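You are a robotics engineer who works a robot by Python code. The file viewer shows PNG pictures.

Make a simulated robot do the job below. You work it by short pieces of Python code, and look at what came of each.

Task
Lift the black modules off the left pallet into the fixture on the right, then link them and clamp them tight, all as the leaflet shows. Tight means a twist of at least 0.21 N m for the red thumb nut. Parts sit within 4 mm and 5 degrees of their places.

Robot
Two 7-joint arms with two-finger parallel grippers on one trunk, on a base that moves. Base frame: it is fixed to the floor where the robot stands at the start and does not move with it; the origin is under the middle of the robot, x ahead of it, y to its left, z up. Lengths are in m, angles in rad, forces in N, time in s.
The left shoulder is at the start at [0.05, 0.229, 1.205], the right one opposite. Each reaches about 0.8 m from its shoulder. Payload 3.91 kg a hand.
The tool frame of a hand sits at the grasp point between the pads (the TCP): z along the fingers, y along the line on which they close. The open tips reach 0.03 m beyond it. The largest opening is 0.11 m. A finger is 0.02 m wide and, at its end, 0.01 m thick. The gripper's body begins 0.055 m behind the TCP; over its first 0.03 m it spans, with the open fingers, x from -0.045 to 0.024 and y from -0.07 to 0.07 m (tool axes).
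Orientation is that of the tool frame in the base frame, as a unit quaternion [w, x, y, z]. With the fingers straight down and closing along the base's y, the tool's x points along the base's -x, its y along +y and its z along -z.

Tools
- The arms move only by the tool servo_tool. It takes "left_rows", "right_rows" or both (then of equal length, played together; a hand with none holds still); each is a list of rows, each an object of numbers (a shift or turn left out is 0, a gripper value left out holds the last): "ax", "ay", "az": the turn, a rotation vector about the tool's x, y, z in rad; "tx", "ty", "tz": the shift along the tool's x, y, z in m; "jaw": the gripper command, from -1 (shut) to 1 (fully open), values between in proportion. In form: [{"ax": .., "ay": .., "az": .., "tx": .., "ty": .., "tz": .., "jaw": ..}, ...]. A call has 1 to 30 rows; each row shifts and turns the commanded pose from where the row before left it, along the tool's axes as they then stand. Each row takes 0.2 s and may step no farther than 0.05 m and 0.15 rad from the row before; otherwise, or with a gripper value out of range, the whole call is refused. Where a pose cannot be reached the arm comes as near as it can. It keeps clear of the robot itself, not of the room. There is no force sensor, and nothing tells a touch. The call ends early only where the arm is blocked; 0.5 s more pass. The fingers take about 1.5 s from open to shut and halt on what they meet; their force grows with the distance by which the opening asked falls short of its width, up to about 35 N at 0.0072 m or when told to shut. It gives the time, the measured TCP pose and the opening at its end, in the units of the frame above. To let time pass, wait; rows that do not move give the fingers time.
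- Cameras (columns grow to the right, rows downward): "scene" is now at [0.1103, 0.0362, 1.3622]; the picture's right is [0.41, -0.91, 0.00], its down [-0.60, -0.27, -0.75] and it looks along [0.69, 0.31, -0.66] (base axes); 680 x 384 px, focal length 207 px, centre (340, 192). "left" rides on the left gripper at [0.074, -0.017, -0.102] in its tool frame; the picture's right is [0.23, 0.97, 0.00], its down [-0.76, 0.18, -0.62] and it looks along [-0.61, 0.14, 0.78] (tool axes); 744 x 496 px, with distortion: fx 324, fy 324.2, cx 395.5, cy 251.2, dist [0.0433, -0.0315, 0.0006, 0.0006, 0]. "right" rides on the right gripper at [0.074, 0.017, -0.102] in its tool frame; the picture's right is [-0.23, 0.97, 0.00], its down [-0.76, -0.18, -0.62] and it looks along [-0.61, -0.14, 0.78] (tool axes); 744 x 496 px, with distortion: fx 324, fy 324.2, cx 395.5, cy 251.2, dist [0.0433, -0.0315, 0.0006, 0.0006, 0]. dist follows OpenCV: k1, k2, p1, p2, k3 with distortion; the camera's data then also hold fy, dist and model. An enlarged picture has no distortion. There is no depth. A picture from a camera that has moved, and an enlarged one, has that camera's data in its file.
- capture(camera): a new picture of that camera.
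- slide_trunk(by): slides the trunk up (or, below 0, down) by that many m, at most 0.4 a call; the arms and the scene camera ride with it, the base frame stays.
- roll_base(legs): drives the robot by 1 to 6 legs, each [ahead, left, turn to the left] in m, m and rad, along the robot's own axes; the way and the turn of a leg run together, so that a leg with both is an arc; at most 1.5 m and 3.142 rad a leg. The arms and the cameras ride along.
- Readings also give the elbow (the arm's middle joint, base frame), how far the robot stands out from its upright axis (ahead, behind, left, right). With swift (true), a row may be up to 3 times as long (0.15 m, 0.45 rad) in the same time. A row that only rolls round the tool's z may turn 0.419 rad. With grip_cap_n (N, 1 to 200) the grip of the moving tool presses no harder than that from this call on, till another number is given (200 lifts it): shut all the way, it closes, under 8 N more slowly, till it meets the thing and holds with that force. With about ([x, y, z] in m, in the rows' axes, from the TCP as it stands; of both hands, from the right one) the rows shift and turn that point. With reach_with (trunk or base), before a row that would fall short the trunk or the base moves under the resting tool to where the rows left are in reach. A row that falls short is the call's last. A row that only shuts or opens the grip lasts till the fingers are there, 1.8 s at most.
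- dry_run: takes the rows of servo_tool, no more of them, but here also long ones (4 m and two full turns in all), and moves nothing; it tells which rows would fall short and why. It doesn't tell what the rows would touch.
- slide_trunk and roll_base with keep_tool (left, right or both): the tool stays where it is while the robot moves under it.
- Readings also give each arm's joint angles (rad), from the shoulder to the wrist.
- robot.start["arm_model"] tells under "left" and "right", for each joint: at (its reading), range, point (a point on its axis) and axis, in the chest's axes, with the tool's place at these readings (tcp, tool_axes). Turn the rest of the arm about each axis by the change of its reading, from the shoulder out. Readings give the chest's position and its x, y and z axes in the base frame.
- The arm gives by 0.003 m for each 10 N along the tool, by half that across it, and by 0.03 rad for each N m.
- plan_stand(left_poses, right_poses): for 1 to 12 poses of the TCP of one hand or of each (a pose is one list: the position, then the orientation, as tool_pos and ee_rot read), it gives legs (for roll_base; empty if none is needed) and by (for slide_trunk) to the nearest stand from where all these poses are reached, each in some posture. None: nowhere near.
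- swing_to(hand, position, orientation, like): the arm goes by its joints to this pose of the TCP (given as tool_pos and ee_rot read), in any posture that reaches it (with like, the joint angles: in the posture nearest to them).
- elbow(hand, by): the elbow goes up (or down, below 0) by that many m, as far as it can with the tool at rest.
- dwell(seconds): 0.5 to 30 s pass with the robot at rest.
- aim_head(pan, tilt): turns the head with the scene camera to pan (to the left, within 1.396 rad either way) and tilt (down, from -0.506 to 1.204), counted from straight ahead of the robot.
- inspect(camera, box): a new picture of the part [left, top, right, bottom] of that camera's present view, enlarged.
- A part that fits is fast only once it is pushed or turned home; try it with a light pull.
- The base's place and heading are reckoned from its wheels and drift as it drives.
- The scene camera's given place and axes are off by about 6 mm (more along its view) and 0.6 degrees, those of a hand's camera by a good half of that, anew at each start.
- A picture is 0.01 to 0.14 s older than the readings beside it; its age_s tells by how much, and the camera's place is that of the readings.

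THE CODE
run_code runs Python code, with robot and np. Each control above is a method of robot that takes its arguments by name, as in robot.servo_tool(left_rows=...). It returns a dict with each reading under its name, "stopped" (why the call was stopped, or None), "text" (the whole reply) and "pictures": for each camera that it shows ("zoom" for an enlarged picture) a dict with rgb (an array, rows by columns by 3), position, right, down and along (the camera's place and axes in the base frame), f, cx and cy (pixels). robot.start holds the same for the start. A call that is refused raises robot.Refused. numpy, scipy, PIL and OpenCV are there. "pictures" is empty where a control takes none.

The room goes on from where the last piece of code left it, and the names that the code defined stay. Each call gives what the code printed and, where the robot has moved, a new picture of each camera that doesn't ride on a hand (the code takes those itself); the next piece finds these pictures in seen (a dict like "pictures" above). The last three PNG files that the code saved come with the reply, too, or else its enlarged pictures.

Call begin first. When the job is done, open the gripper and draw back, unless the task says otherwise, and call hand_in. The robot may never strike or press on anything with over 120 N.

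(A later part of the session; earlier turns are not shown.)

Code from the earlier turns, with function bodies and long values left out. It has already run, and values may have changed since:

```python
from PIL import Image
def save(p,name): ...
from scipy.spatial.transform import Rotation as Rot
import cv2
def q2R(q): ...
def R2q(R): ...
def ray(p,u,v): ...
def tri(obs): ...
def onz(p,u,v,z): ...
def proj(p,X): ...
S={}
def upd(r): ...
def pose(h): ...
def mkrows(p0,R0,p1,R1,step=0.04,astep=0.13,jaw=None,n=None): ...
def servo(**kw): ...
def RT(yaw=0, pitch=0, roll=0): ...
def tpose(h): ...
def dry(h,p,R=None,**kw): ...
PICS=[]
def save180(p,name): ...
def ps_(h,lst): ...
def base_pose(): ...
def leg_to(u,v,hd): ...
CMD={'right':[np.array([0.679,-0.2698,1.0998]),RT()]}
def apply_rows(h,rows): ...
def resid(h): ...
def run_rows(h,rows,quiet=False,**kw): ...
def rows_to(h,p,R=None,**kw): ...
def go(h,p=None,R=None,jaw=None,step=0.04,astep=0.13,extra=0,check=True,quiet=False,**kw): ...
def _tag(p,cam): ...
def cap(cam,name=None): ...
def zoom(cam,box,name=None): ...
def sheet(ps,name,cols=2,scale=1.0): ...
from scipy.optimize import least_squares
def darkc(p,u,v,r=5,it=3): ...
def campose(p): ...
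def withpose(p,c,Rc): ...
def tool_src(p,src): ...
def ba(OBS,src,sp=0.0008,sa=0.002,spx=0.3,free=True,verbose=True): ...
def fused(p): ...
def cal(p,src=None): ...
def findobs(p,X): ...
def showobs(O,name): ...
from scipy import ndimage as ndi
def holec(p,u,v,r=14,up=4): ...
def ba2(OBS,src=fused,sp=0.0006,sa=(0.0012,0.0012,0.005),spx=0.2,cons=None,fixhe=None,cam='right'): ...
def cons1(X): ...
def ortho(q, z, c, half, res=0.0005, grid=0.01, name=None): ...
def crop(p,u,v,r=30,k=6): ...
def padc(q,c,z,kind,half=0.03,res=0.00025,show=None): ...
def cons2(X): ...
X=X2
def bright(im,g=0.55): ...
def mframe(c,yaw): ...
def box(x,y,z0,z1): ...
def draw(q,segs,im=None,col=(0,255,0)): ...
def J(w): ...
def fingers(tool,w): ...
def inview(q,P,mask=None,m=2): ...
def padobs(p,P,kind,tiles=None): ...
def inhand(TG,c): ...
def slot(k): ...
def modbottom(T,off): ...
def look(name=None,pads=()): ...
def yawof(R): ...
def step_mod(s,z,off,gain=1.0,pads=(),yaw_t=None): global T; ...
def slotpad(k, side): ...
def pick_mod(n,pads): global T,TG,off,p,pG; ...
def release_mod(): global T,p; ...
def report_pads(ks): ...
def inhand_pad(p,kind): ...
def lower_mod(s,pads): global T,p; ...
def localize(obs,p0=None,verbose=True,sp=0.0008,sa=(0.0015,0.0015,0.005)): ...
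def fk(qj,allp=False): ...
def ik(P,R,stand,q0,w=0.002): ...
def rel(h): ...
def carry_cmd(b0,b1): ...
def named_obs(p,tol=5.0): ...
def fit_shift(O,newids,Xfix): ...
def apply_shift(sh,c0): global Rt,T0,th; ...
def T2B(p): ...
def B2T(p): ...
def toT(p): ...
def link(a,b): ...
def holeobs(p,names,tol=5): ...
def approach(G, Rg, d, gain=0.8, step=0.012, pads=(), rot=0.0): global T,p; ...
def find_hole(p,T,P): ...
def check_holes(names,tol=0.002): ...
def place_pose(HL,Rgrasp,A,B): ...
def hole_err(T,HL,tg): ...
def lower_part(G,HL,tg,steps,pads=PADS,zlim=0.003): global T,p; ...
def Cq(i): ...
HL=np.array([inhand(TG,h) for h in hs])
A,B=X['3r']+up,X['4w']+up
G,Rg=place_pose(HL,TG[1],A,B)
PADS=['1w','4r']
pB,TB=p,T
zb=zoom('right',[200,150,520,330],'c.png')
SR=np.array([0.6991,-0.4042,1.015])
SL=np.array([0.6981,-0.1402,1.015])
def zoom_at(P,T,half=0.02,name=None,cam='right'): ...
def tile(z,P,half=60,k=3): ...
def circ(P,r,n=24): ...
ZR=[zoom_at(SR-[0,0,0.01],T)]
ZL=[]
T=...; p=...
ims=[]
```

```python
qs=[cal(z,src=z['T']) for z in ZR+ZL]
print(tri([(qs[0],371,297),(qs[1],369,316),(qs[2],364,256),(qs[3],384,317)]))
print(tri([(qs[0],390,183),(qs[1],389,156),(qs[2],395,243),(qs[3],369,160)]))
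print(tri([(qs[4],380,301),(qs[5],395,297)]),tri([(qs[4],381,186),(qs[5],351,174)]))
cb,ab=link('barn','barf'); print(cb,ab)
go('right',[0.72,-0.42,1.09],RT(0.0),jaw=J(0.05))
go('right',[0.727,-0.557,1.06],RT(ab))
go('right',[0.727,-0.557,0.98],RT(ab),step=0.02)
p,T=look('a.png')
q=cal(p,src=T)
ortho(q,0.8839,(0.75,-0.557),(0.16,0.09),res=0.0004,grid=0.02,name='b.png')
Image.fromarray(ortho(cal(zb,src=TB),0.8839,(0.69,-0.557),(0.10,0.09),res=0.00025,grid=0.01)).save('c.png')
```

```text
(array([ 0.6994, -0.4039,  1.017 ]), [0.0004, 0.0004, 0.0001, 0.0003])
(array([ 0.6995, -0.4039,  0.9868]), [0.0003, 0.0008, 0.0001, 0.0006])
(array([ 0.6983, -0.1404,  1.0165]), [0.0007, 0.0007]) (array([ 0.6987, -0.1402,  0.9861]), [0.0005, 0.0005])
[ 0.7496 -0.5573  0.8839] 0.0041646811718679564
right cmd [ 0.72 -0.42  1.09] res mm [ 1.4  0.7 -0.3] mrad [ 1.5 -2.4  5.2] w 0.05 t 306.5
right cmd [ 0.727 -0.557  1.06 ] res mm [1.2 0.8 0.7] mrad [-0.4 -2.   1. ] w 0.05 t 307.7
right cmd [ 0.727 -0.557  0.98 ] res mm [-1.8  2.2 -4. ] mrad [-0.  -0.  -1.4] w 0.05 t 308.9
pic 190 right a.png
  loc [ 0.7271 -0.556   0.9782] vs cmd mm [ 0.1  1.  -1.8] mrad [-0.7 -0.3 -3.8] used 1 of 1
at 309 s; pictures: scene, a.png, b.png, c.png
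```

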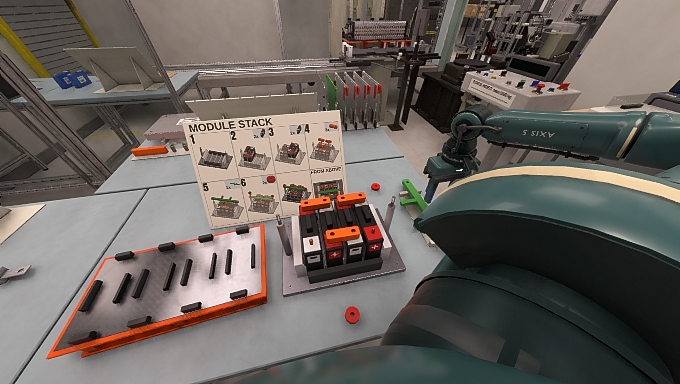

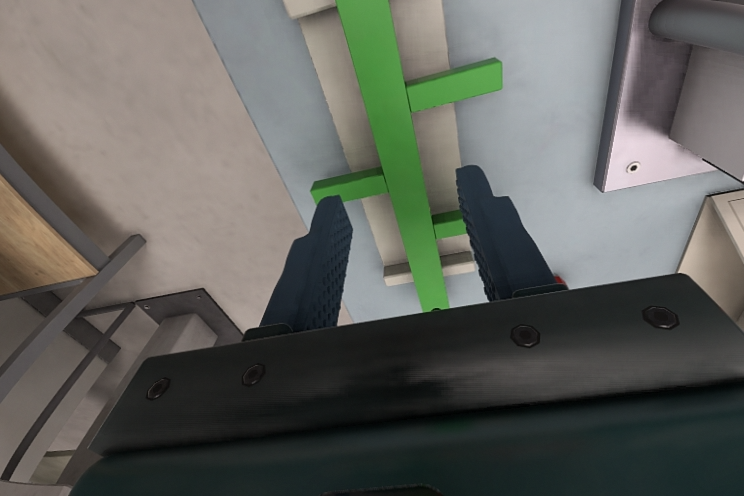

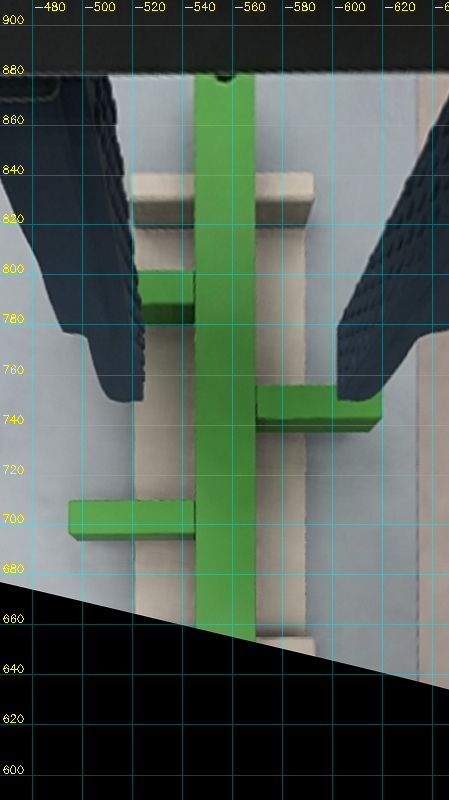

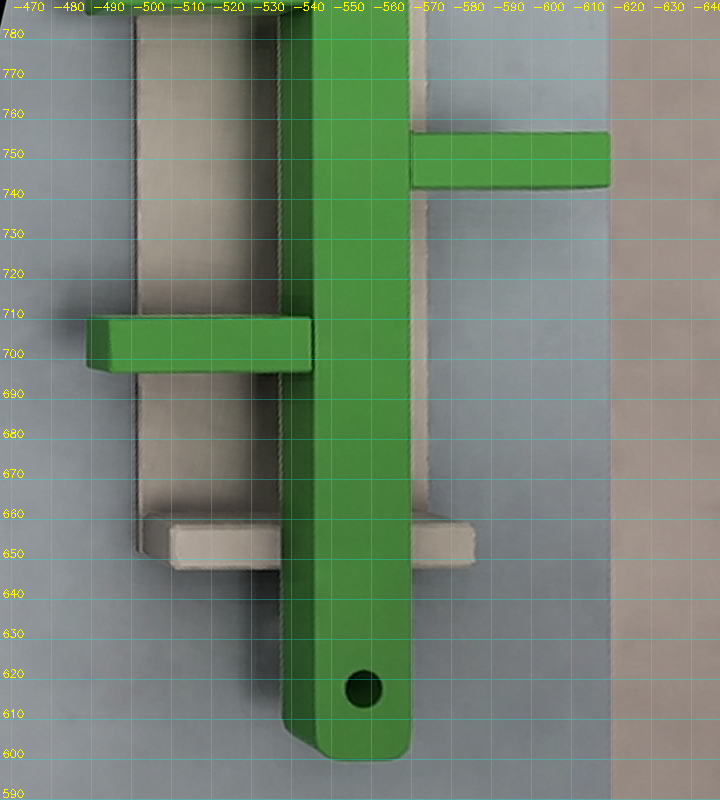

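```python
SR=np.array([0.6993,-0.4040,1.0168]); SL=np.array([0.6983,-0.1402,1.0168])
Rb=RT(ab-1.5*np.pi); Gb=cb+Rot.from_euler('z',ab).apply([0,-0.026,0]); Gb[2]=0.9036; print(Gb)
go('right',[0.74,-0.56,1.03],RT(0),step=0.025,jaw=J(0.036))
go('right',[0.75,-0.57,1.03],RT(-2.3))
go('right',[Gb[0],Gb[1],1.03],RT(-4.4))
go('right',[Gb[0],Gb[1],0.98],Rb,step=0.02)
p,T=look('a.png'); check_holes(['barn','barf'],tol=0.003)
approach(Gb,Rb,0.04,gain=0.5); check_holes(['barn','barf'])
approach(Gb,Rb,0.017,gain=0.5,step=0.008); save(p,'b.png'); check_holes(['barn','barf'])
```

```text
[ 0.7497 -0.5833  0.9036]
right cmd [ 0.74 -0.56  1.03] res mm [ 0.2  0.8 -2.1] mrad [0.  0.  2.8] w 0.036 t 309.9
right cmd [ 0.75 -0.57  1.03] res mm [ 1.2  0.7 -2. ] mrad [-3.5 -2.8  2. ] w 0.036 t 313.9
right cmd [ 0.7497 -0.5833  1.03  ] res mm [ 1.7  0.1 -1.7] mrad [-0.  -0.  -0.4] w 0.036 t 317.8
right cmd [ 0.7497 -0.5833  0.98  ] res mm [ 0.7 -1.1  0.2] mrad [ 0.   0.  -2.8] w 0.036 t 318.8
pic 191 right a.png
  loc [ 0.7508 -0.5847  0.9791] vs cmd mm [ 1.1 -1.4 -0.9] mrad [-0.3  0.4 -5.2] used 3 of 5
   barn [-0. -0.  0.]
   barf [0.  0.2 0. ]
  loc [ 0.7506 -0.5838  0.9423] vs cmd mm [ 1.4 -1.3 -1.8] mrad [-0.5 -0.2 -3.3] used 2 of 2
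  err mm [ 0.9 -0.6 -1.3] mrad [-0.5 -0.2 -3.3]
   barn [-0.  0.  0.]
   barf [-0.  0.  0.]
  loc [ 0.751  -0.5835  0.9202] vs cmd mm [ 2.  -0.9 -1.3] mrad [-0.4 -0.3 -4.4] used 2 of 2
  err mm [ 1.3 -0.3 -0.4] mrad [-0.4 -0.3 -4.4]
   barn [-0.  0.  0.]
   barf [-0.  0.  0.]
at 321 s; pictures: scene, a.png, b.png
```

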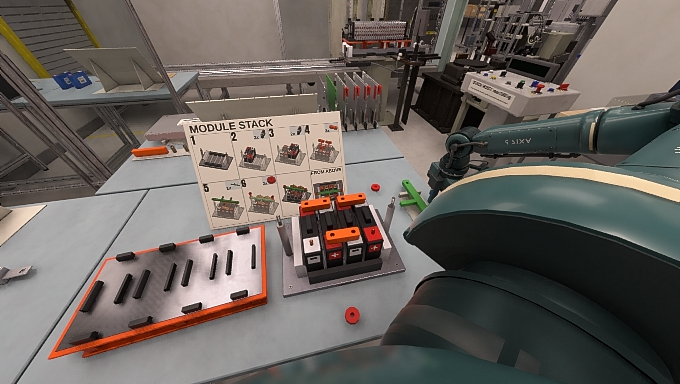

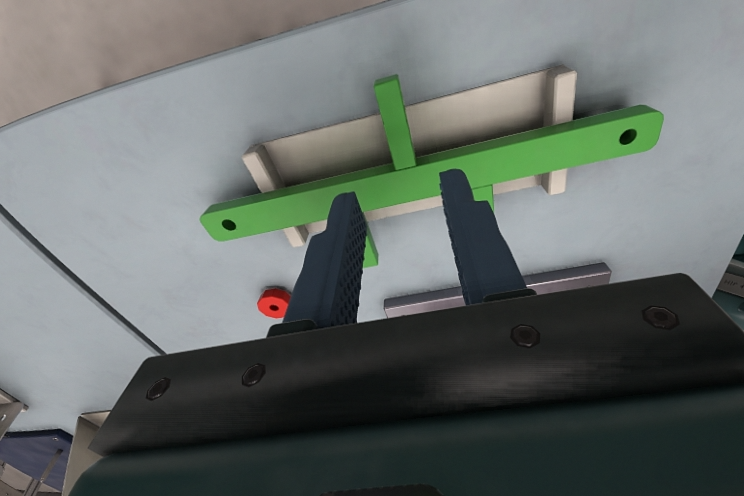

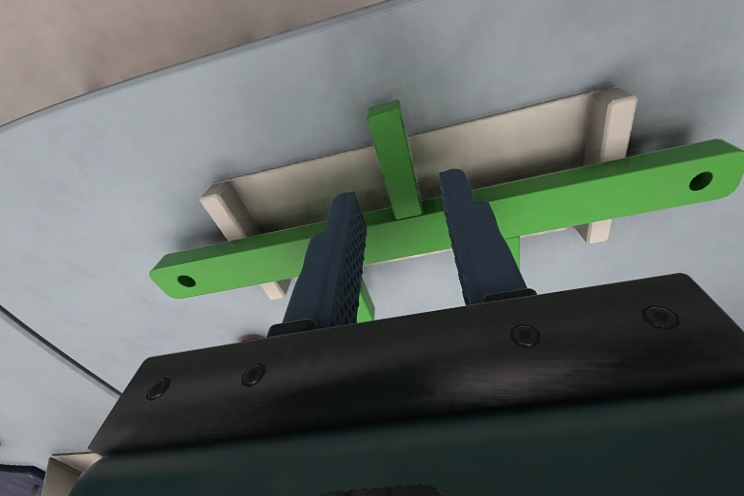

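```python
approach(Gb,Rb,0.0,gain=0.6,step=0.006); check_holes(['barn','barf'])
T_before=T; p_before=p
run_rows('right',[dict(jaw=-1),{},{}]); print(S['right_grip_width'])
pG,TG=look('a.png')
hs=[find_hole(pG,TG,X[n]) for n in('barn','barf')]; print(hs,np.linalg.norm(hs[0]-hs[1]))
HL=np.array([inhand(TG,h) for h in hs]); print(HL)
LM=['FL','FR','BL','BR','nut1','nut2']
go('right',CMD['right'][0]+[0,0,0.025],step=0.006,extra=2)
p=cap('right','b.png'); slip=[find_hole(dict(pG,rgb=p['rgb']),TG,h)-h for h in hs]; print(slip)
```

```text
loc [ 0.7495 -0.5845  0.9025] vs cmd mm [ 0.9 -1.8 -1.8] mrad [-0.2  0.3 -4.2] used 2 of 2
  err mm [-0.3 -1.2 -1.1] mrad [-0.2  0.3 -4.2]
   barn [-0.  0.  0.]
   barf [0. 0. 0.]
right cmd [ 0.7486 -0.5827  0.9044] res mm [ 0.4 -1.7 -2.3] mrad [ 0.   0.  -1.1] w 0.0135 t 323.0
0.0135
pic 195 right a.png
  loc [ 0.7498 -0.5846  0.9025] vs cmd mm [ 1.3 -1.9 -1.9] mrad [-0.1 -0.  -3.4] used 2 of 2
[array([ 0.6177, -0.5578,  0.8839]), array([ 0.8815, -0.5567,  0.8839])] 0.26378739395607825
[[-0.0269  0.1321  0.0185]
 [-0.0278 -0.1317  0.0185]]
right cmd [ 0.7486 -0.5827  0.9294] res mm [-0.6  0.3 -1.9] mrad [-1.7 -1.1 -1.1] w 0.0135 t 324.5
pic 196 right b.png
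[array([ 0., -0.,  0.]), array([-0.,  0.,  0.])]
at 325 s; pictures: scene, a.png, b.png
```

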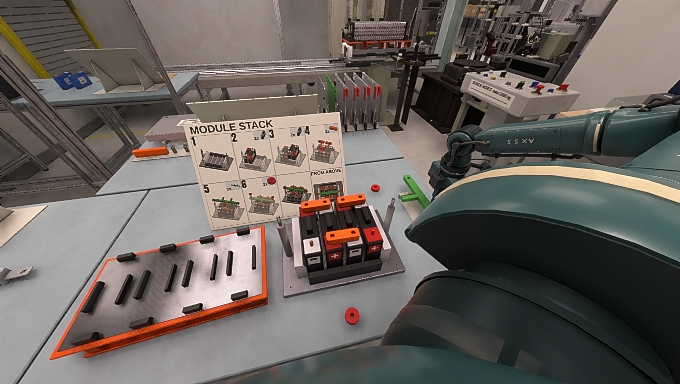

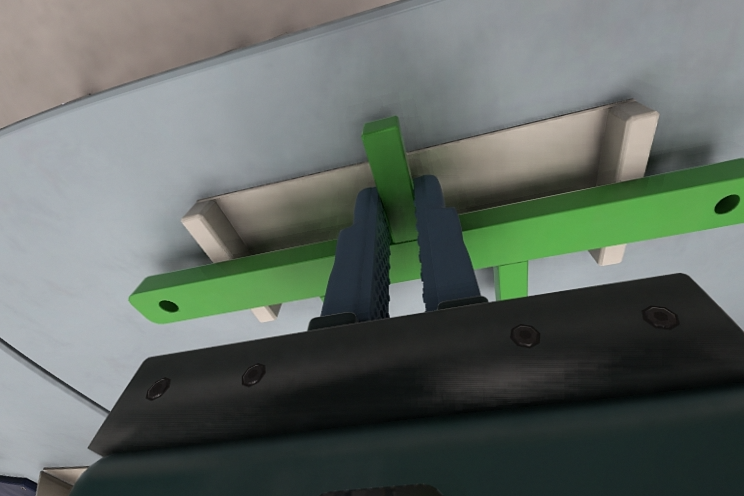

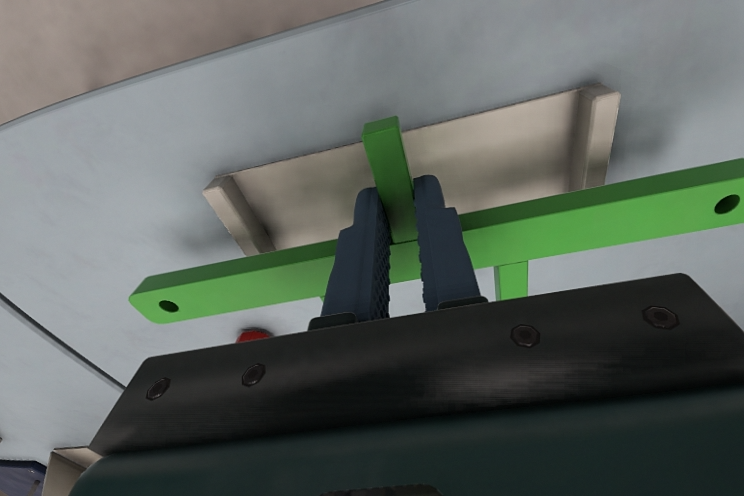

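```python
go('right',[0.78,-0.575,1.00],step=0.02)
go('right',[0.83,-0.56,1.04],step=0.02); print('elbow',B2T(S['right_elbow']),S['right_joint angles'])
for yw in(-3.2,-1.6,-0.05):
    go('right',None,RT(yw),astep=0.1); print('elbow',B2T(S['right_elbow']))
p=cap('right','b.png'); print([find_hole(dict(pG,rgb=p['rgb']),TG,h)-h for h in hs])
```

```text
right cmd [ 0.78  -0.575  1.   ] res mm [-2.2 -0.5 -0.3] mrad [-1.1  1.7 -1.1] w 0.0135 t 325.8
right cmd [ 0.83 -0.56  1.04] res mm [-0.1  0.  -2.6] mrad [-3.8  2.3  1.6] w 0.0135 t 327.1
elbow [ 0.5453 -0.6557  1.235 ] [1.115, 1.808, -1.147, 1.641, -1.471, 1.545, 1.969]
right cmd [ 0.83 -0.56  1.04] res mm [ 1.4 -0.9 -1.4] mrad [-3.9 -7.3  6.3] w 0.0135 t 330.7
elbow [ 0.5491 -0.6597  1.2348]
right cmd [ 0.83 -0.56  1.04] res mm [-0.1  0.  -1.6] mrad [ 0.4 -4.5  1.7] w 0.0135 t 334.2
elbow [ 0.5445 -0.6599  1.2336]
right cmd [ 0.83 -0.56  1.04] res mm [ 0.1  0.3 -0.7] mrad [ 1.  -4.4  3.8] w 0.0135 t 337.9
elbow [ 0.5475 -0.6619  1.2317]
pic 197 right b.png
[array([-0.0001, -0.0001,  0.    ]), array([-0.0001, -0.    ,  0.    ])]
at 338 s; pictures: scene, b.png
```

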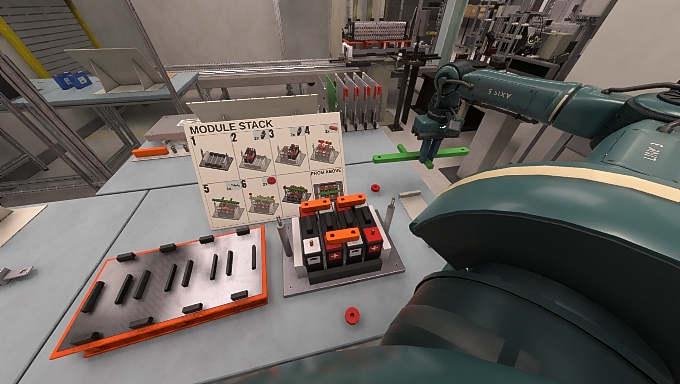

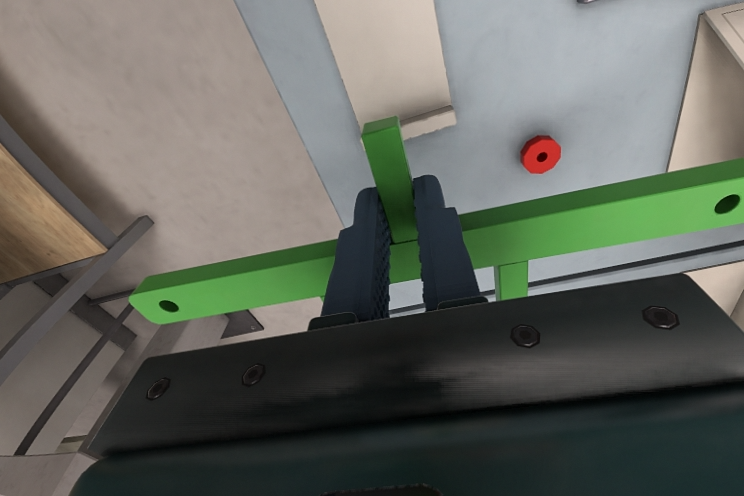

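```python
A=np.array([SL[0],SL[1],1.000]);B=np.array([SR[0],SR[1],1.000])
G,Rg=place_pose(HL,TG[1],A,B); print(G)
go('right',[0.76,-0.55,1.085],Rg,step=0.025)
go('right',[0.70,-0.42,1.085],step=0.025)
go('right',[G[0],G[1],1.085],step=0.025)
go('right',G+[0,0,0.042],step=0.008)
PADS=['1w','4r']
p,T=look('a.png',pads=PADS); print(np.round(hole_err(T,HL,(A,B))*1e3,1))
print([find_hole(dict(pG,rgb=p['rgb']),TG,h)-h for h in hs])
z1=zoom('scene',[255,195,315,240],'b.png'); z2=zoom('scene',[365,175,425,220],'c.png')
```

```text
[ 0.6715 -0.2723  1.0185]
right cmd [ 0.76  -0.55   1.085] res mm [-2.2  1.4 -2.4] mrad [-2.8 -3.5 -1.4] w 0.0135 t 339.1
right cmd [ 0.7   -0.42   1.085] res mm [-0.2 -0.3 -3.2] mrad [-4.3 -1.1 -1.4] w 0.0135 t 340.8
right cmd [ 0.6715 -0.2723  1.085 ] res mm [ 1.6 -0.5 -0.6] mrad [ 3.5 -2.9  6.8] w 0.0135 t 342.7
right cmd [ 0.6715 -0.2723  1.0605] res mm [ 1.4 -0.6 -1.3] mrad [ 2.  -0.5  6.8] w 0.0135 t 343.8
pic 198 right a.png
  loc [ 0.6724 -0.2725  1.0591] vs cmd mm [ 1.  -0.2 -1.4] mrad [ 2.3 -2.   4.4] used 4 of 5
[[ 0.4 -0.1 40.9]
 [ 1.6 -0.1 40.3]]
[array([-0.    , -0.0001,  0.    ]), array([-0.0002,  0.    ,  0.    ])]
pic 199 scene zoom b.png
pic 200 scene zoom c.png
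at 344 s; pictures: scene, a.png, b.png, c.png
```

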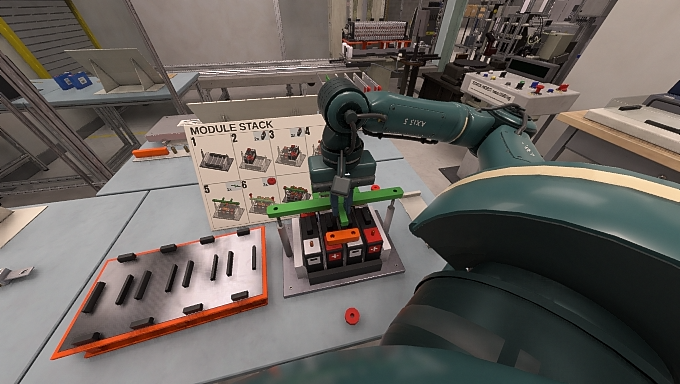

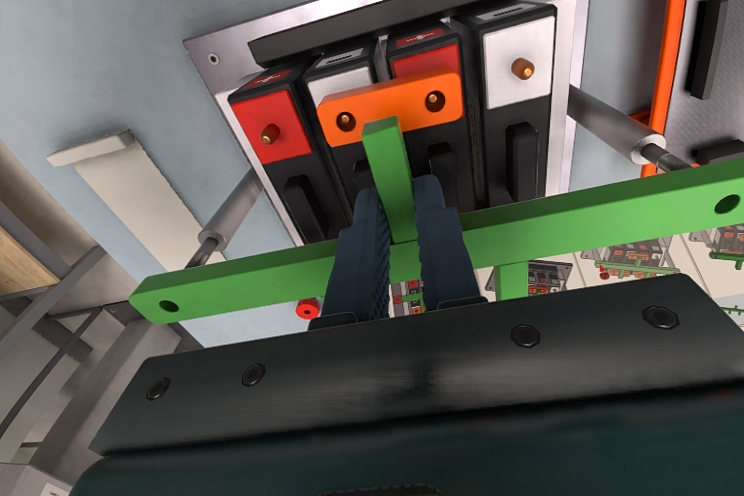

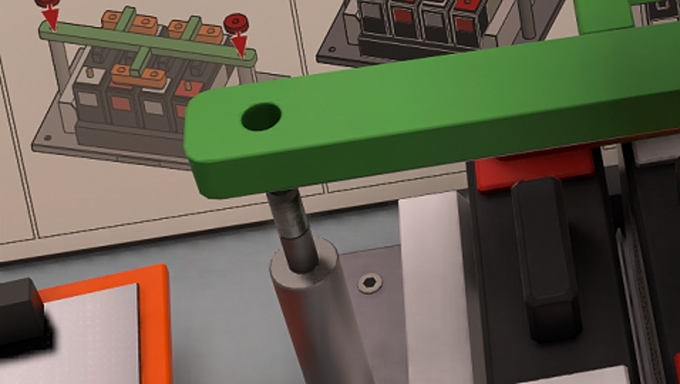

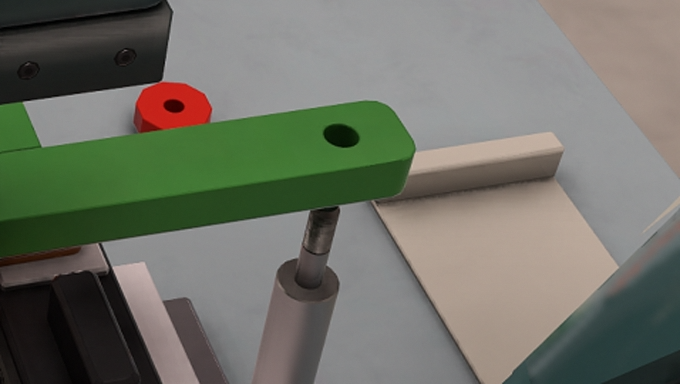

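```python
def bar_step(dz,g=0.6,gy=0.6,gt=0.0):
    global p,T
    E=hole_err(T,HL,(A,B)); e=E.mean(0); eyaw=(E[1,0]-E[0,0])/0.264; eroll=(E[0,2]-E[1,2])/0.264
    dR=Rot.from_rotvec([-gt*eroll,0,-gy*eyaw]).as_matrix()
    cb_=CMD['right'][0]+CMD['right'][1]@HL.mean(0); Rn=dR@CMD['right'][1]
    Pn=cb_-g*np.array([e[0],e[1],0])-Rn@HL.mean(0); Pn[2]=G[2]+dz
    go('right',Pn,Rn,step=0.004,quiet=True)
    p,T=look(pads=PADS); E=hole_err(T,HL,(A,B))
    sl=[find_hole(dict(pG,rgb=p['rgb']),TG,h) for h in hs]
    print(' dz',dz,'holes mm',np.round(E*1e3,1).tolist(),'read',np.round(resid('right')[0]*1e3,1),'slip',[None if s is None else np.round((s-h)*1e3,1)[:2].tolist() for s,h in zip(sl,hs)])
    return E
E=bar_step(0.035,0.7,0.7)
for i in range(4):
    if np.abs(E[:,:2]).max()<0.0007: break
    E=bar_step(0.034,0.5,0.5)
z1=zoom('scene',[255,195,315,240],'b.png'); z2=zoom('scene',[365,175,425,220],'c.png')
```

```text
loc [ 0.6716 -0.2714  1.0527] vs cmd mm [ 0.8  0.8 -0.9] mrad [ 2.9 -1.2 -1.4] used 4 of 5
 dz 0.035 holes mm [[0.7, 0.8, 34.5], [-0.5, 0.8, 33.8]] read [ 0.5  1.2 -0.9] slip [[-0.1, -0.1], [-0.2, 0.0]]
  loc [ 0.6703 -0.2724  1.0514] vs cmd mm [-0.4  0.2 -1.2] mrad [ 2.2 -0.7 -4.4] used 3 of 5
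 dz 0.034 holes mm [[-0.5, -0.2, 33.1], [-1.8, -0.2, 32.6]] read [-0.3  0.1 -1.3] slip [[-0.1, -0.1], [-0.1, 0.0]]
  loc [ 0.6714 -0.2718  1.052 ] vs cmd mm [ 0.2  0.8 -0.6] mrad [ 2.3 -5.4  1.8] used 4 of 6
 dz 0.034 holes mm [[-0.4, 0.7, 33.9], [0.6, 0.7, 33.3]] read [-1.1  0.4  0.8] slip [[-0.1, -0.1], [-0.1, 0.0]]
pic 204 scene zoom b.png
pic 205 scene zoom c.png
at 346 s; pictures: scene, b.png, c.png
```

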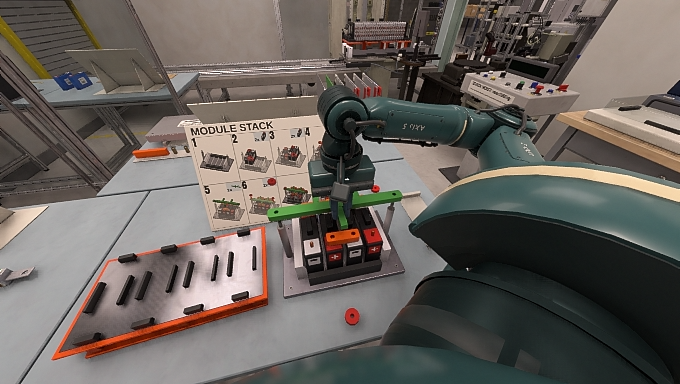

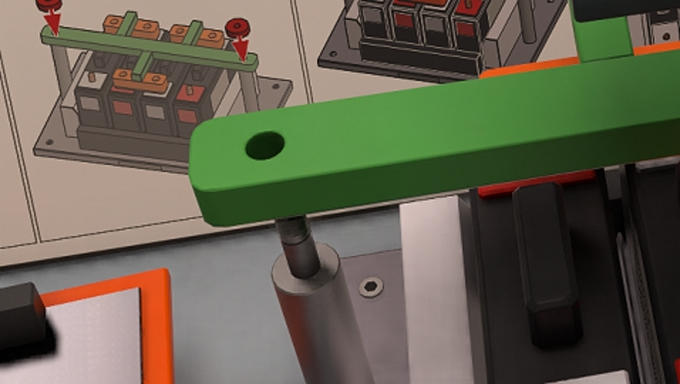

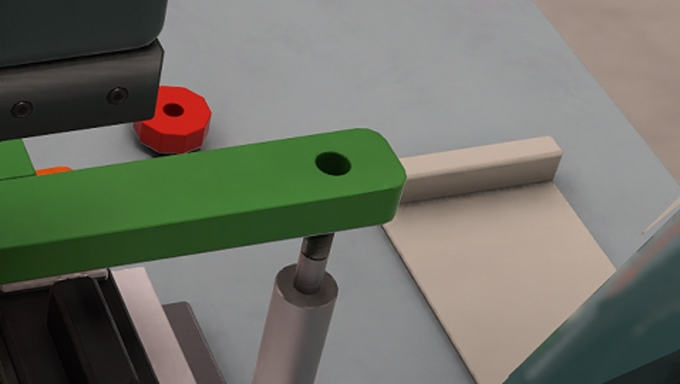

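```python
for dz in(0.029,0.025):
    E=bar_step(dz,0.3,0.0)
    if E[:,2].max()-dz>0.0015: break
z1=zoom('scene',[255,195,315,240],'b.png'); z2=zoom('scene',[365,175,425,220],'c.png'); save(p,'a.png')
```

```text
loc [ 0.6708 -0.2723  1.0457] vs cmd mm [-0.4  0.5 -1.8] mrad [ 0.9 -5.9  2.8] used 4 of 5
 dz 0.029 holes mm [[-1.1, 0.1, 27.5], [0.1, 0.1, 27.2]] read [-0.6  2.  -1.7] slip [[-0.1, -0.1], [-0.1, 0.0]]
  loc [ 0.6709 -0.2722  1.0416] vs cmd mm [-0.5  0.6 -2. ] mrad [ 2.2 -4.7  2.4] used 4 of 6
 dz 0.025 holes mm [[-1.0, 0.2, 23.5], [0.1, 0.3, 22.9]] read [-0.9  1.9 -2.3] slip [[-0.1, -0.1], [-0.1, 0.0]]
pic 208 scene zoom b.png
pic 209 scene zoom c.png
at 347 s; pictures: scene, b.png, c.png, a.png
```

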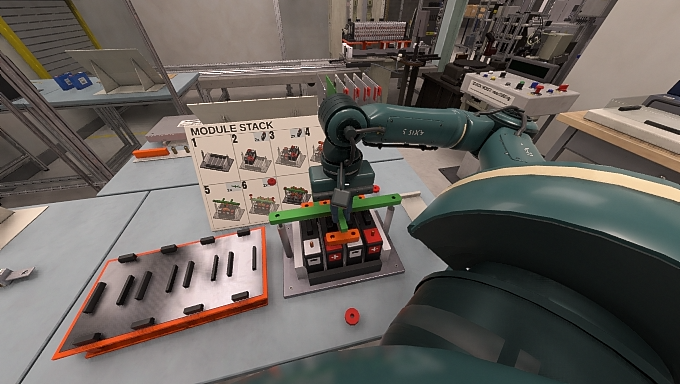

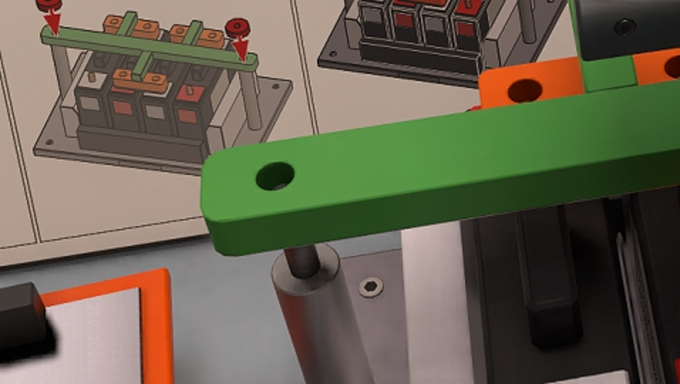

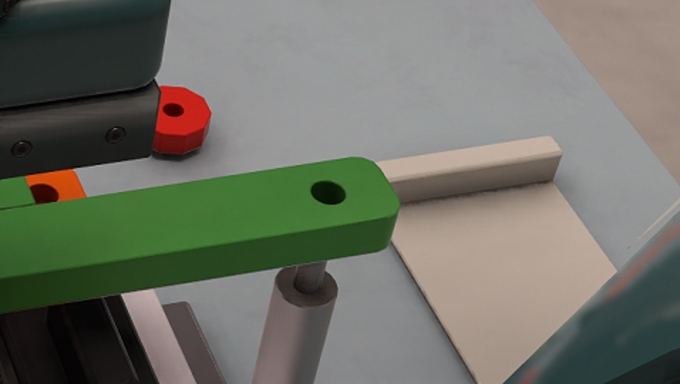

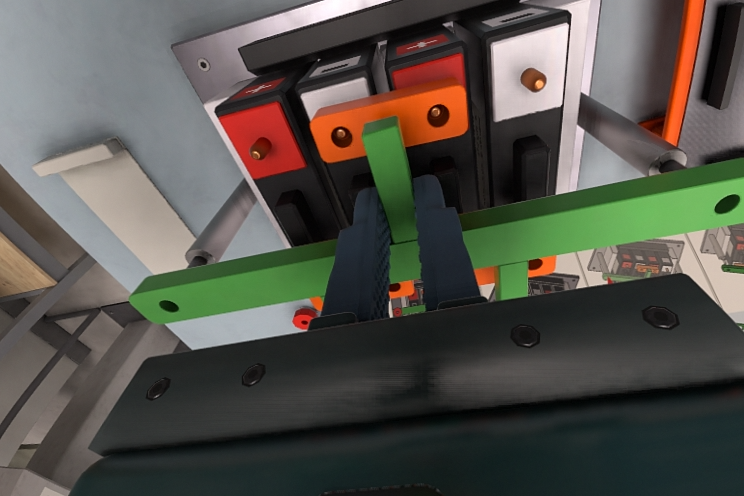

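```python
for dz in(0.017,0.010,0.004,0.001,-0.001,-0.003):
    E=bar_step(dz,0.2,0.0)
    if E[:,2].mean()-dz>0.0008: break
z1=zoom('scene',[255,205,315,250],'b.png'); z2=zoom('scene',[365,180,425,225],'c.png'); save(p,'a.png')
```

```text
loc [ 0.671  -0.2724  1.034 ] vs cmd mm [-0.5  0.4 -1.6] mrad [ 1.5 -5.6  2.4] used 4 of 4
 dz 0.017 holes mm [[-0.9, -0.0, 15.8], [0.2, 0.0, 15.4]] read [-0.1  0.9 -1.2] slip [None, None]
  loc [ 0.6711 -0.2724  1.0272] vs cmd mm [-0.5  0.5 -1.3] mrad [ 1.3 -4.3  2.2] used 3 of 5
 dz 0.01 holes mm [[-0.8, 0.0, 8.9], [0.2, 0.0, 8.6]] read [-1.4  0.2 -1.2] slip [None, None]
  loc [ 0.6713 -0.2735  1.022 ] vs cmd mm [-0.4 -0.6 -0.5] mrad [ 1.3 -3.4  2.8] used 3 of 5
 dz 0.004 holes mm [[-0.7, -1.0, 3.7], [0.5, -1.0, 3.4]] read [ 0.1  0.1 -1.3] slip [None, None]
  loc [ 0.6716 -0.2732  1.0195] vs cmd mm [-0.1 -0.5 -0. ] mrad [ 1.3 -2.7  3.8] used 2 of 4
 dz 0.001 holes mm [[-0.6, -0.7, 1.2], [0.9, -0.7, 0.9]] read [-1.1 -1.2 -1.1] slip [None, None]
  loc [ 0.6717 -0.2734  1.0182] vs cmd mm [ 0.  -0.9  0.7] mrad [ 1.4 -2.9  1.9] used 3 of 5
 dz -0.001 holes mm [[-0.2, -1.0, -0.1], [0.7, -1.0, -0.4]] read [-1.1 -1.3  0.9] slip [None, None]
  loc [ 0.6715 -0.2734  1.0181] vs cmd mm [-0.1 -1.1  2.5] mrad [ 1.3 -4.4  3. ] used 2 of 3
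 dz -0.003 holes mm [[-0.5, -1.0, -0.2], [0.8, -0.9, -0.5]] read [-1.  -1.5  2.8] slip [None, None]
pic 216 scene zoom b.png
pic 217 scene zoom c.png
at 351 s; pictures: scene, b.png, c.png, a.png
```

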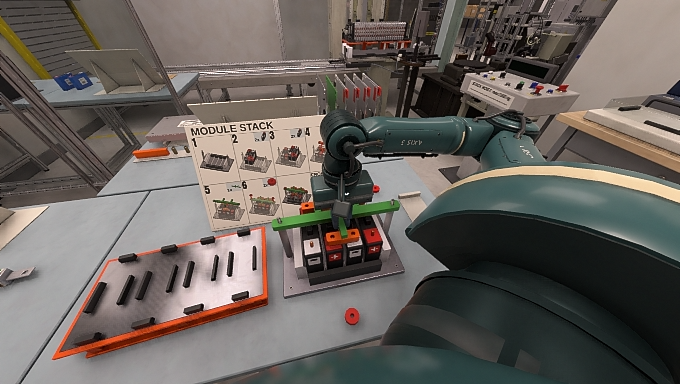

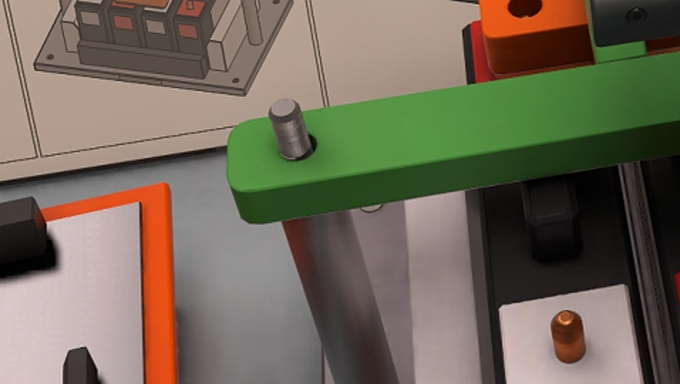

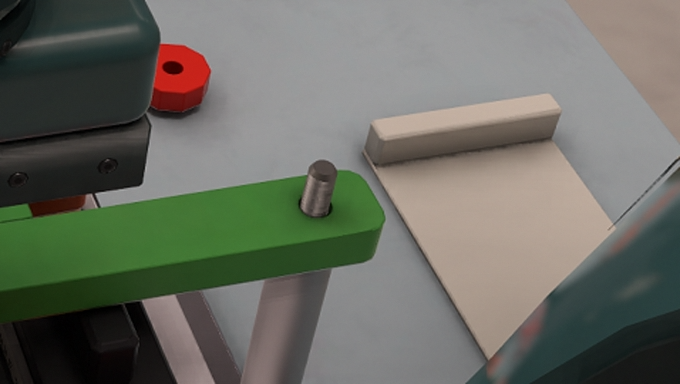

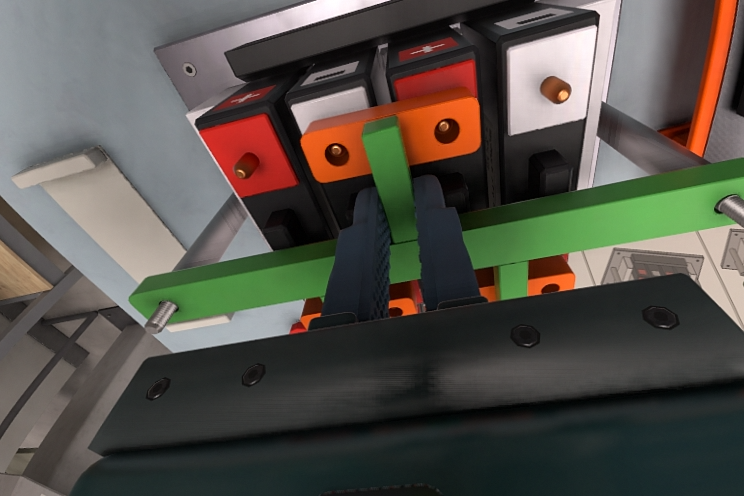

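```python
go('right',CMD['right'][0]+[0,0,0.002],quiet=True)
run_rows('right',[dict(jaw=J(0.024)),{}])
go('right',[CMD['right'][0][0],CMD['right'][0][1],1.09],step=0.012)
p,T=look('a.png',pads=PADS)
go('right',[0.74,-0.45,1.09],RT(0),jaw=J(0.05))
go('right',[0.86,-0.49,0.98],RT(-0.3,0.1),step=0.03)
p,T=look()
z=zoom_at(X['nut2'],T,half=0.03,name='b.png')
go('right',[0.94,-0.47,0.96],RT(-0.3,-0.1),step=0.03)
p,T=look()
z2=zoom_at(X['nut2'],T,half=0.03,name='c.png')
```

```text
right cmd [ 0.6716 -0.2723  1.0175] res mm [-2.  -0.8 -0.2] mrad [ 0.7 -6.3  5. ] w 0.0245 t 352.4
right cmd [ 0.6716 -0.2723  1.09  ] res mm [-2.1  0.7 -1.9] mrad [ 0.7 -6.3  5. ] w 0.0245 t 354.3
pic 218 right a.png
  loc [ 0.671  -0.2707  1.0878] vs cmd mm [-0.6  1.6 -2.2] mrad [ 2.1 -4.7  2.6] used 3 of 4
right cmd [ 0.74 -0.45  1.09] res mm [-2.2 -2.6 -4.6] mrad [ 5.  -5.2  7.1] w 0.0504 t 355.8
right cmd [ 0.86 -0.49  0.98] res mm [-1.5  0.6 -2. ] mrad [-1.8 -1.8 -0.3] w 0.0504 t 357.4
  loc [ 0.8596 -0.4905  0.9791] vs cmd mm [-0.4 -0.5 -0.9] mrad [-1.5 -1.4 -0.6] used 1 of 1
pic 220 right zoom b.png
right cmd [ 0.94 -0.47  0.96] res mm [1.2 1.7 0.4] mrad [ 1.4 -4.5 -2.4] w 0.0504 t 358.4
  loc [ 0.9408 -0.4676  0.9603] vs cmd mm [0.8 2.4 0.3] mrad [ 1.6 -1.7 -2.7] used 1 of 1
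pic 222 right zoom c.png
at 358 s; pictures: scene, a.png, b.png, c.png
```

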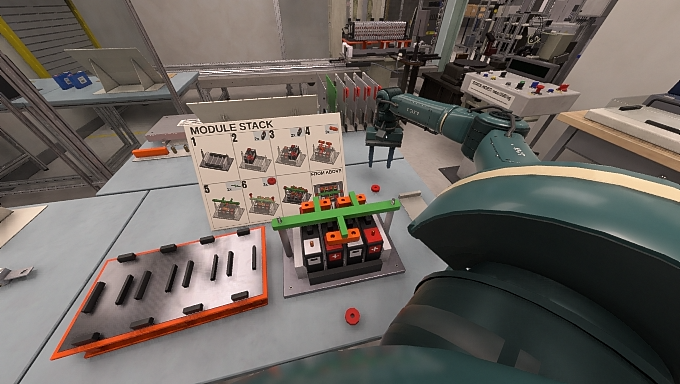

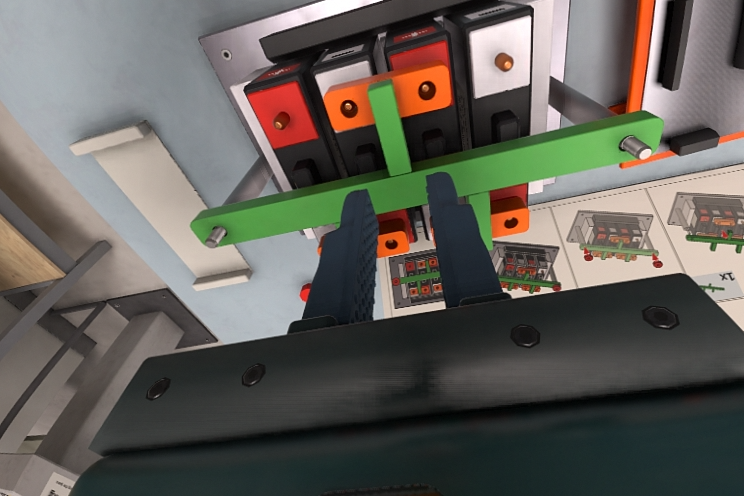

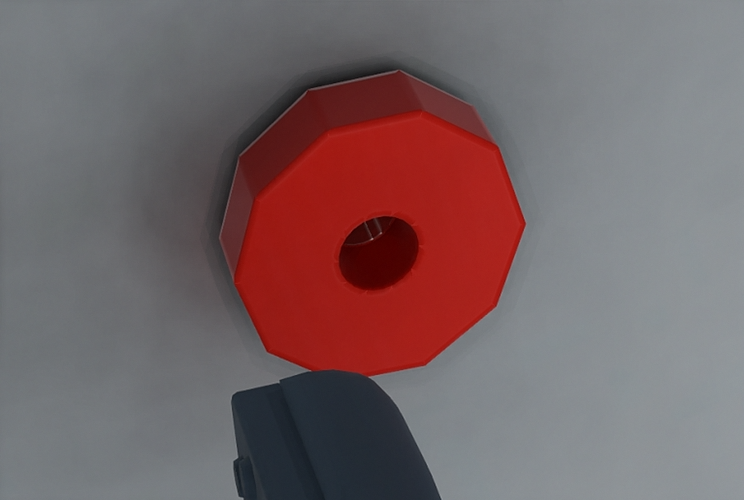

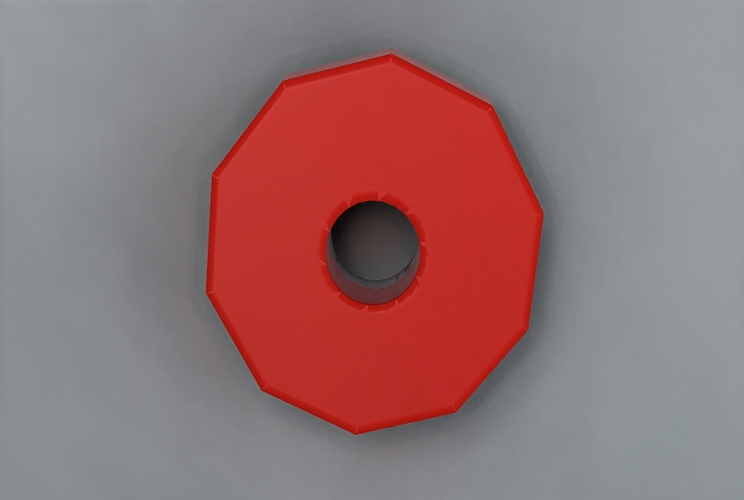

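```python
def nutfit(q,c,z,show=None):
    res=0.00008;half=0.024
    im=ortho(q,z,c,half,res=res,grid=0); a=im.astype(int)
    m=(a[...,0]>1.8*a[...,1])&(a[...,0]>0.7*np.percentile(a[...,0][a[...,0]>1.8*a[...,1]],60))
    m=ndi.binary_fill_holes(ndi.binary_opening(m,iterations=2)); L,n=ndi.label(m); m=L==(np.argmax(ndi.sum(m,L,range(1,n+1)))+1)
    cn=max(cv2.findContours(m.astype(np.uint8),0,1)[0],key=len)[:,0].astype(float)
    P=np.stack([c[0]+half-(cn[:,1]+.5)*res,c[1]+half-(cn[:,0]+.5)*res],1)
    best=None
    for a0 in np.radians([0,12,24]):
        def f(x):
            d=P-x[:2]; ang=x[2]+np.arange(10)*np.pi/5
            return ((d@np.stack([np.cos(ang),np.sin(ang)])).max(1)-x[3])/1e-4
        s=least_squares(f,[*P.mean(0),a0,0.015],loss='cauchy',x_scale=[1e-3,1e-3,0.05,1e-3])
        if best is None or s.cost<best.cost: best=s
    x=best.x; x[2]=(x[2]+np.pi/10)%(np.pi/5)-np.pi/10
    if show is not None:
        ang=x[2]+np.pi/10+np.arange(10)*np.pi/5; V=x[:2]+x[3]/np.cos(np.pi/10)*np.stack([np.cos(ang),np.sin(ang)],1)
        px=np.stack([(c[1]+half-V[:,1])/res-.5,(c[0]+half-V[:,0])/res-.5],1); cv2.polylines(im,[px.astype(np.int32)],True,(0,255,0),1); show.append(im)
    return x   # u,v,angle of a flat's normal,apothem
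tl=[]
nf=nutfit(cal(z2,src=z2['T']),X['nut2'],0.8661,tl); print(nf,np.degrees(nf[2])); nf1=nutfit(cal(z,src=z['T']),X['nut2'],0.8661,tl); print(nf1)
sheet(tl,'a.png')
def deca(c,ang0,ap,z):
    ang=ang0+np.pi/10+np.arange(11)*np.pi/5; V=np.stack([c[0]+ap/np.cos(np.pi/10)*np.cos(ang),c[1]+ap/np.cos(np.pi/10)*np.sin(ang),z+0*ang],1); return [(V[i],V[i+1]) for i in range(10)]
q=cal(z,src=z['T']); im=draw(q,deca(nf1,nf1[2],nf1[3],0.8661)); im=draw(q,deca(nf1,nf1[2],nf1[3],0.8561),im,(0,255,255)); Image.fromarray(im).save('b.png')
zz=zoom('scene',[335,302,370,330],'c.png')
```

```text
[ 0.9055 -0.4504  0.3061  0.0151] 17.537187129193228
[ 0.9056 -0.4502  0.3062  0.0153]
pic 223 scene zoom c.png
at 358 s; pictures: a.png, b.png, c.png
```

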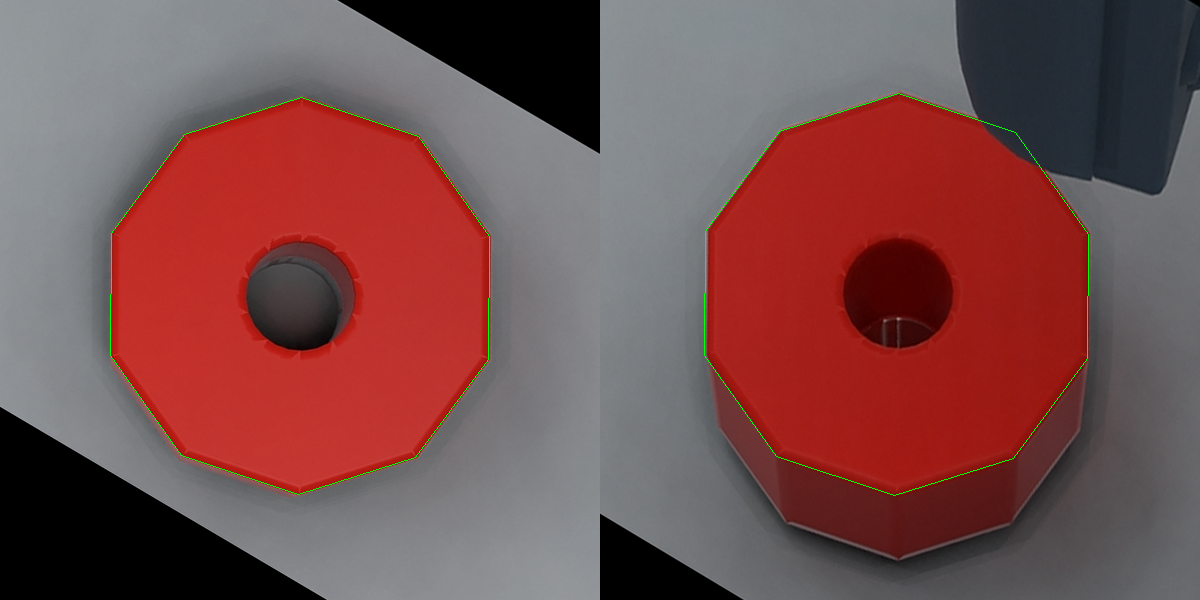

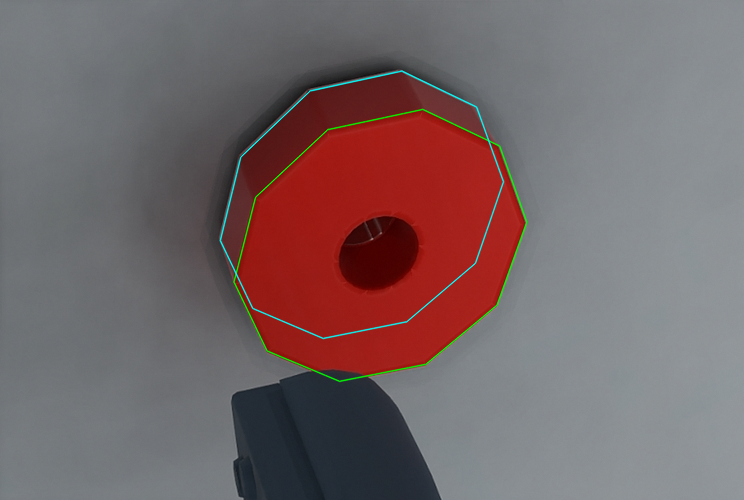

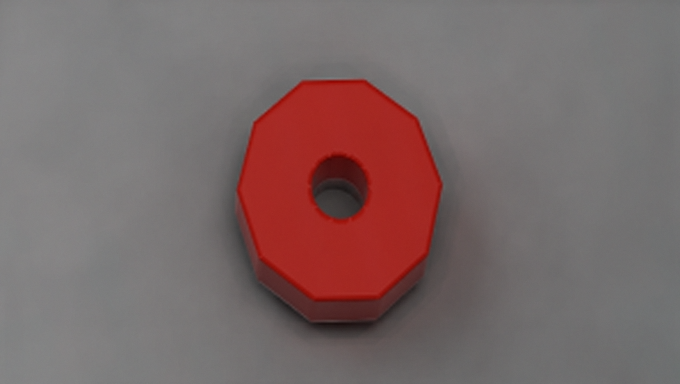

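```python
X['nut2']=np.array([nf[0],nf[1],0.8661])
Rn=RT(nf[2]+2*np.pi/5-np.pi/2); Gn=np.array([nf[0],nf[1],0.8838])
go('right',Gn+[0,0,0.06],Rn,step=0.02,jaw=J(0.046)); p,T=look(); check_holes(['nut2'])
approach(Gn,Rn,0.035,gain=0.5); check_holes(['nut2'])
approach(Gn,Rn,0.017,gain=0.5,step=0.008); check_holes(['nut2']); save(p,'a.png')
approach(Gn,Rn,0.0,gain=0.5,step=0.006); check_holes(['nut2']); save(p,'b.png')
```

```text
right cmd [ 0.9055 -0.4504  0.9438] res mm [-1.4 -0.1  1.1] mrad [ 3.5 -2.8  0.7] w 0.0464 t 359.5
  loc [ 0.905  -0.4505  0.9445] vs cmd mm [-0.5 -0.1  0.7] mrad [ 1.7 -1.8  0. ] used 1 of 1
   nut2 [-0.  0.  0.]
  loc [ 0.9057 -0.4517  0.9186] vs cmd mm [ 0.  -1.4  0.2] mrad [ 1.  -1.1  1.1] used 1 of 1
  err mm [ 0.3 -1.3 -0.2] mrad [ 1.  -1.1  1.1]
   nut2 [-0.  0.  0.]
  loc [ 0.9064 -0.4499  0.9002] vs cmd mm [ 1.  -0.2 -0.5] mrad [ 1.4 -1.9  0.7] used 1 of 1
  err mm [ 1.   0.5 -0.6] mrad [ 1.4 -1.9  0.7]
   nut2 [-0.  0.  0.]
  loc [ 0.9062 -0.4488  0.8842] vs cmd mm [1.2 1.6 0.1] mrad [ 1.1 -2.1  2.1] used 1 of 1
  err mm [0.7 1.7 0.4] mrad [ 1.1 -2.1  2.1]
   nut2 [-0. -0.  0.]
at 362 s; pictures: scene, a.png, b.png
```

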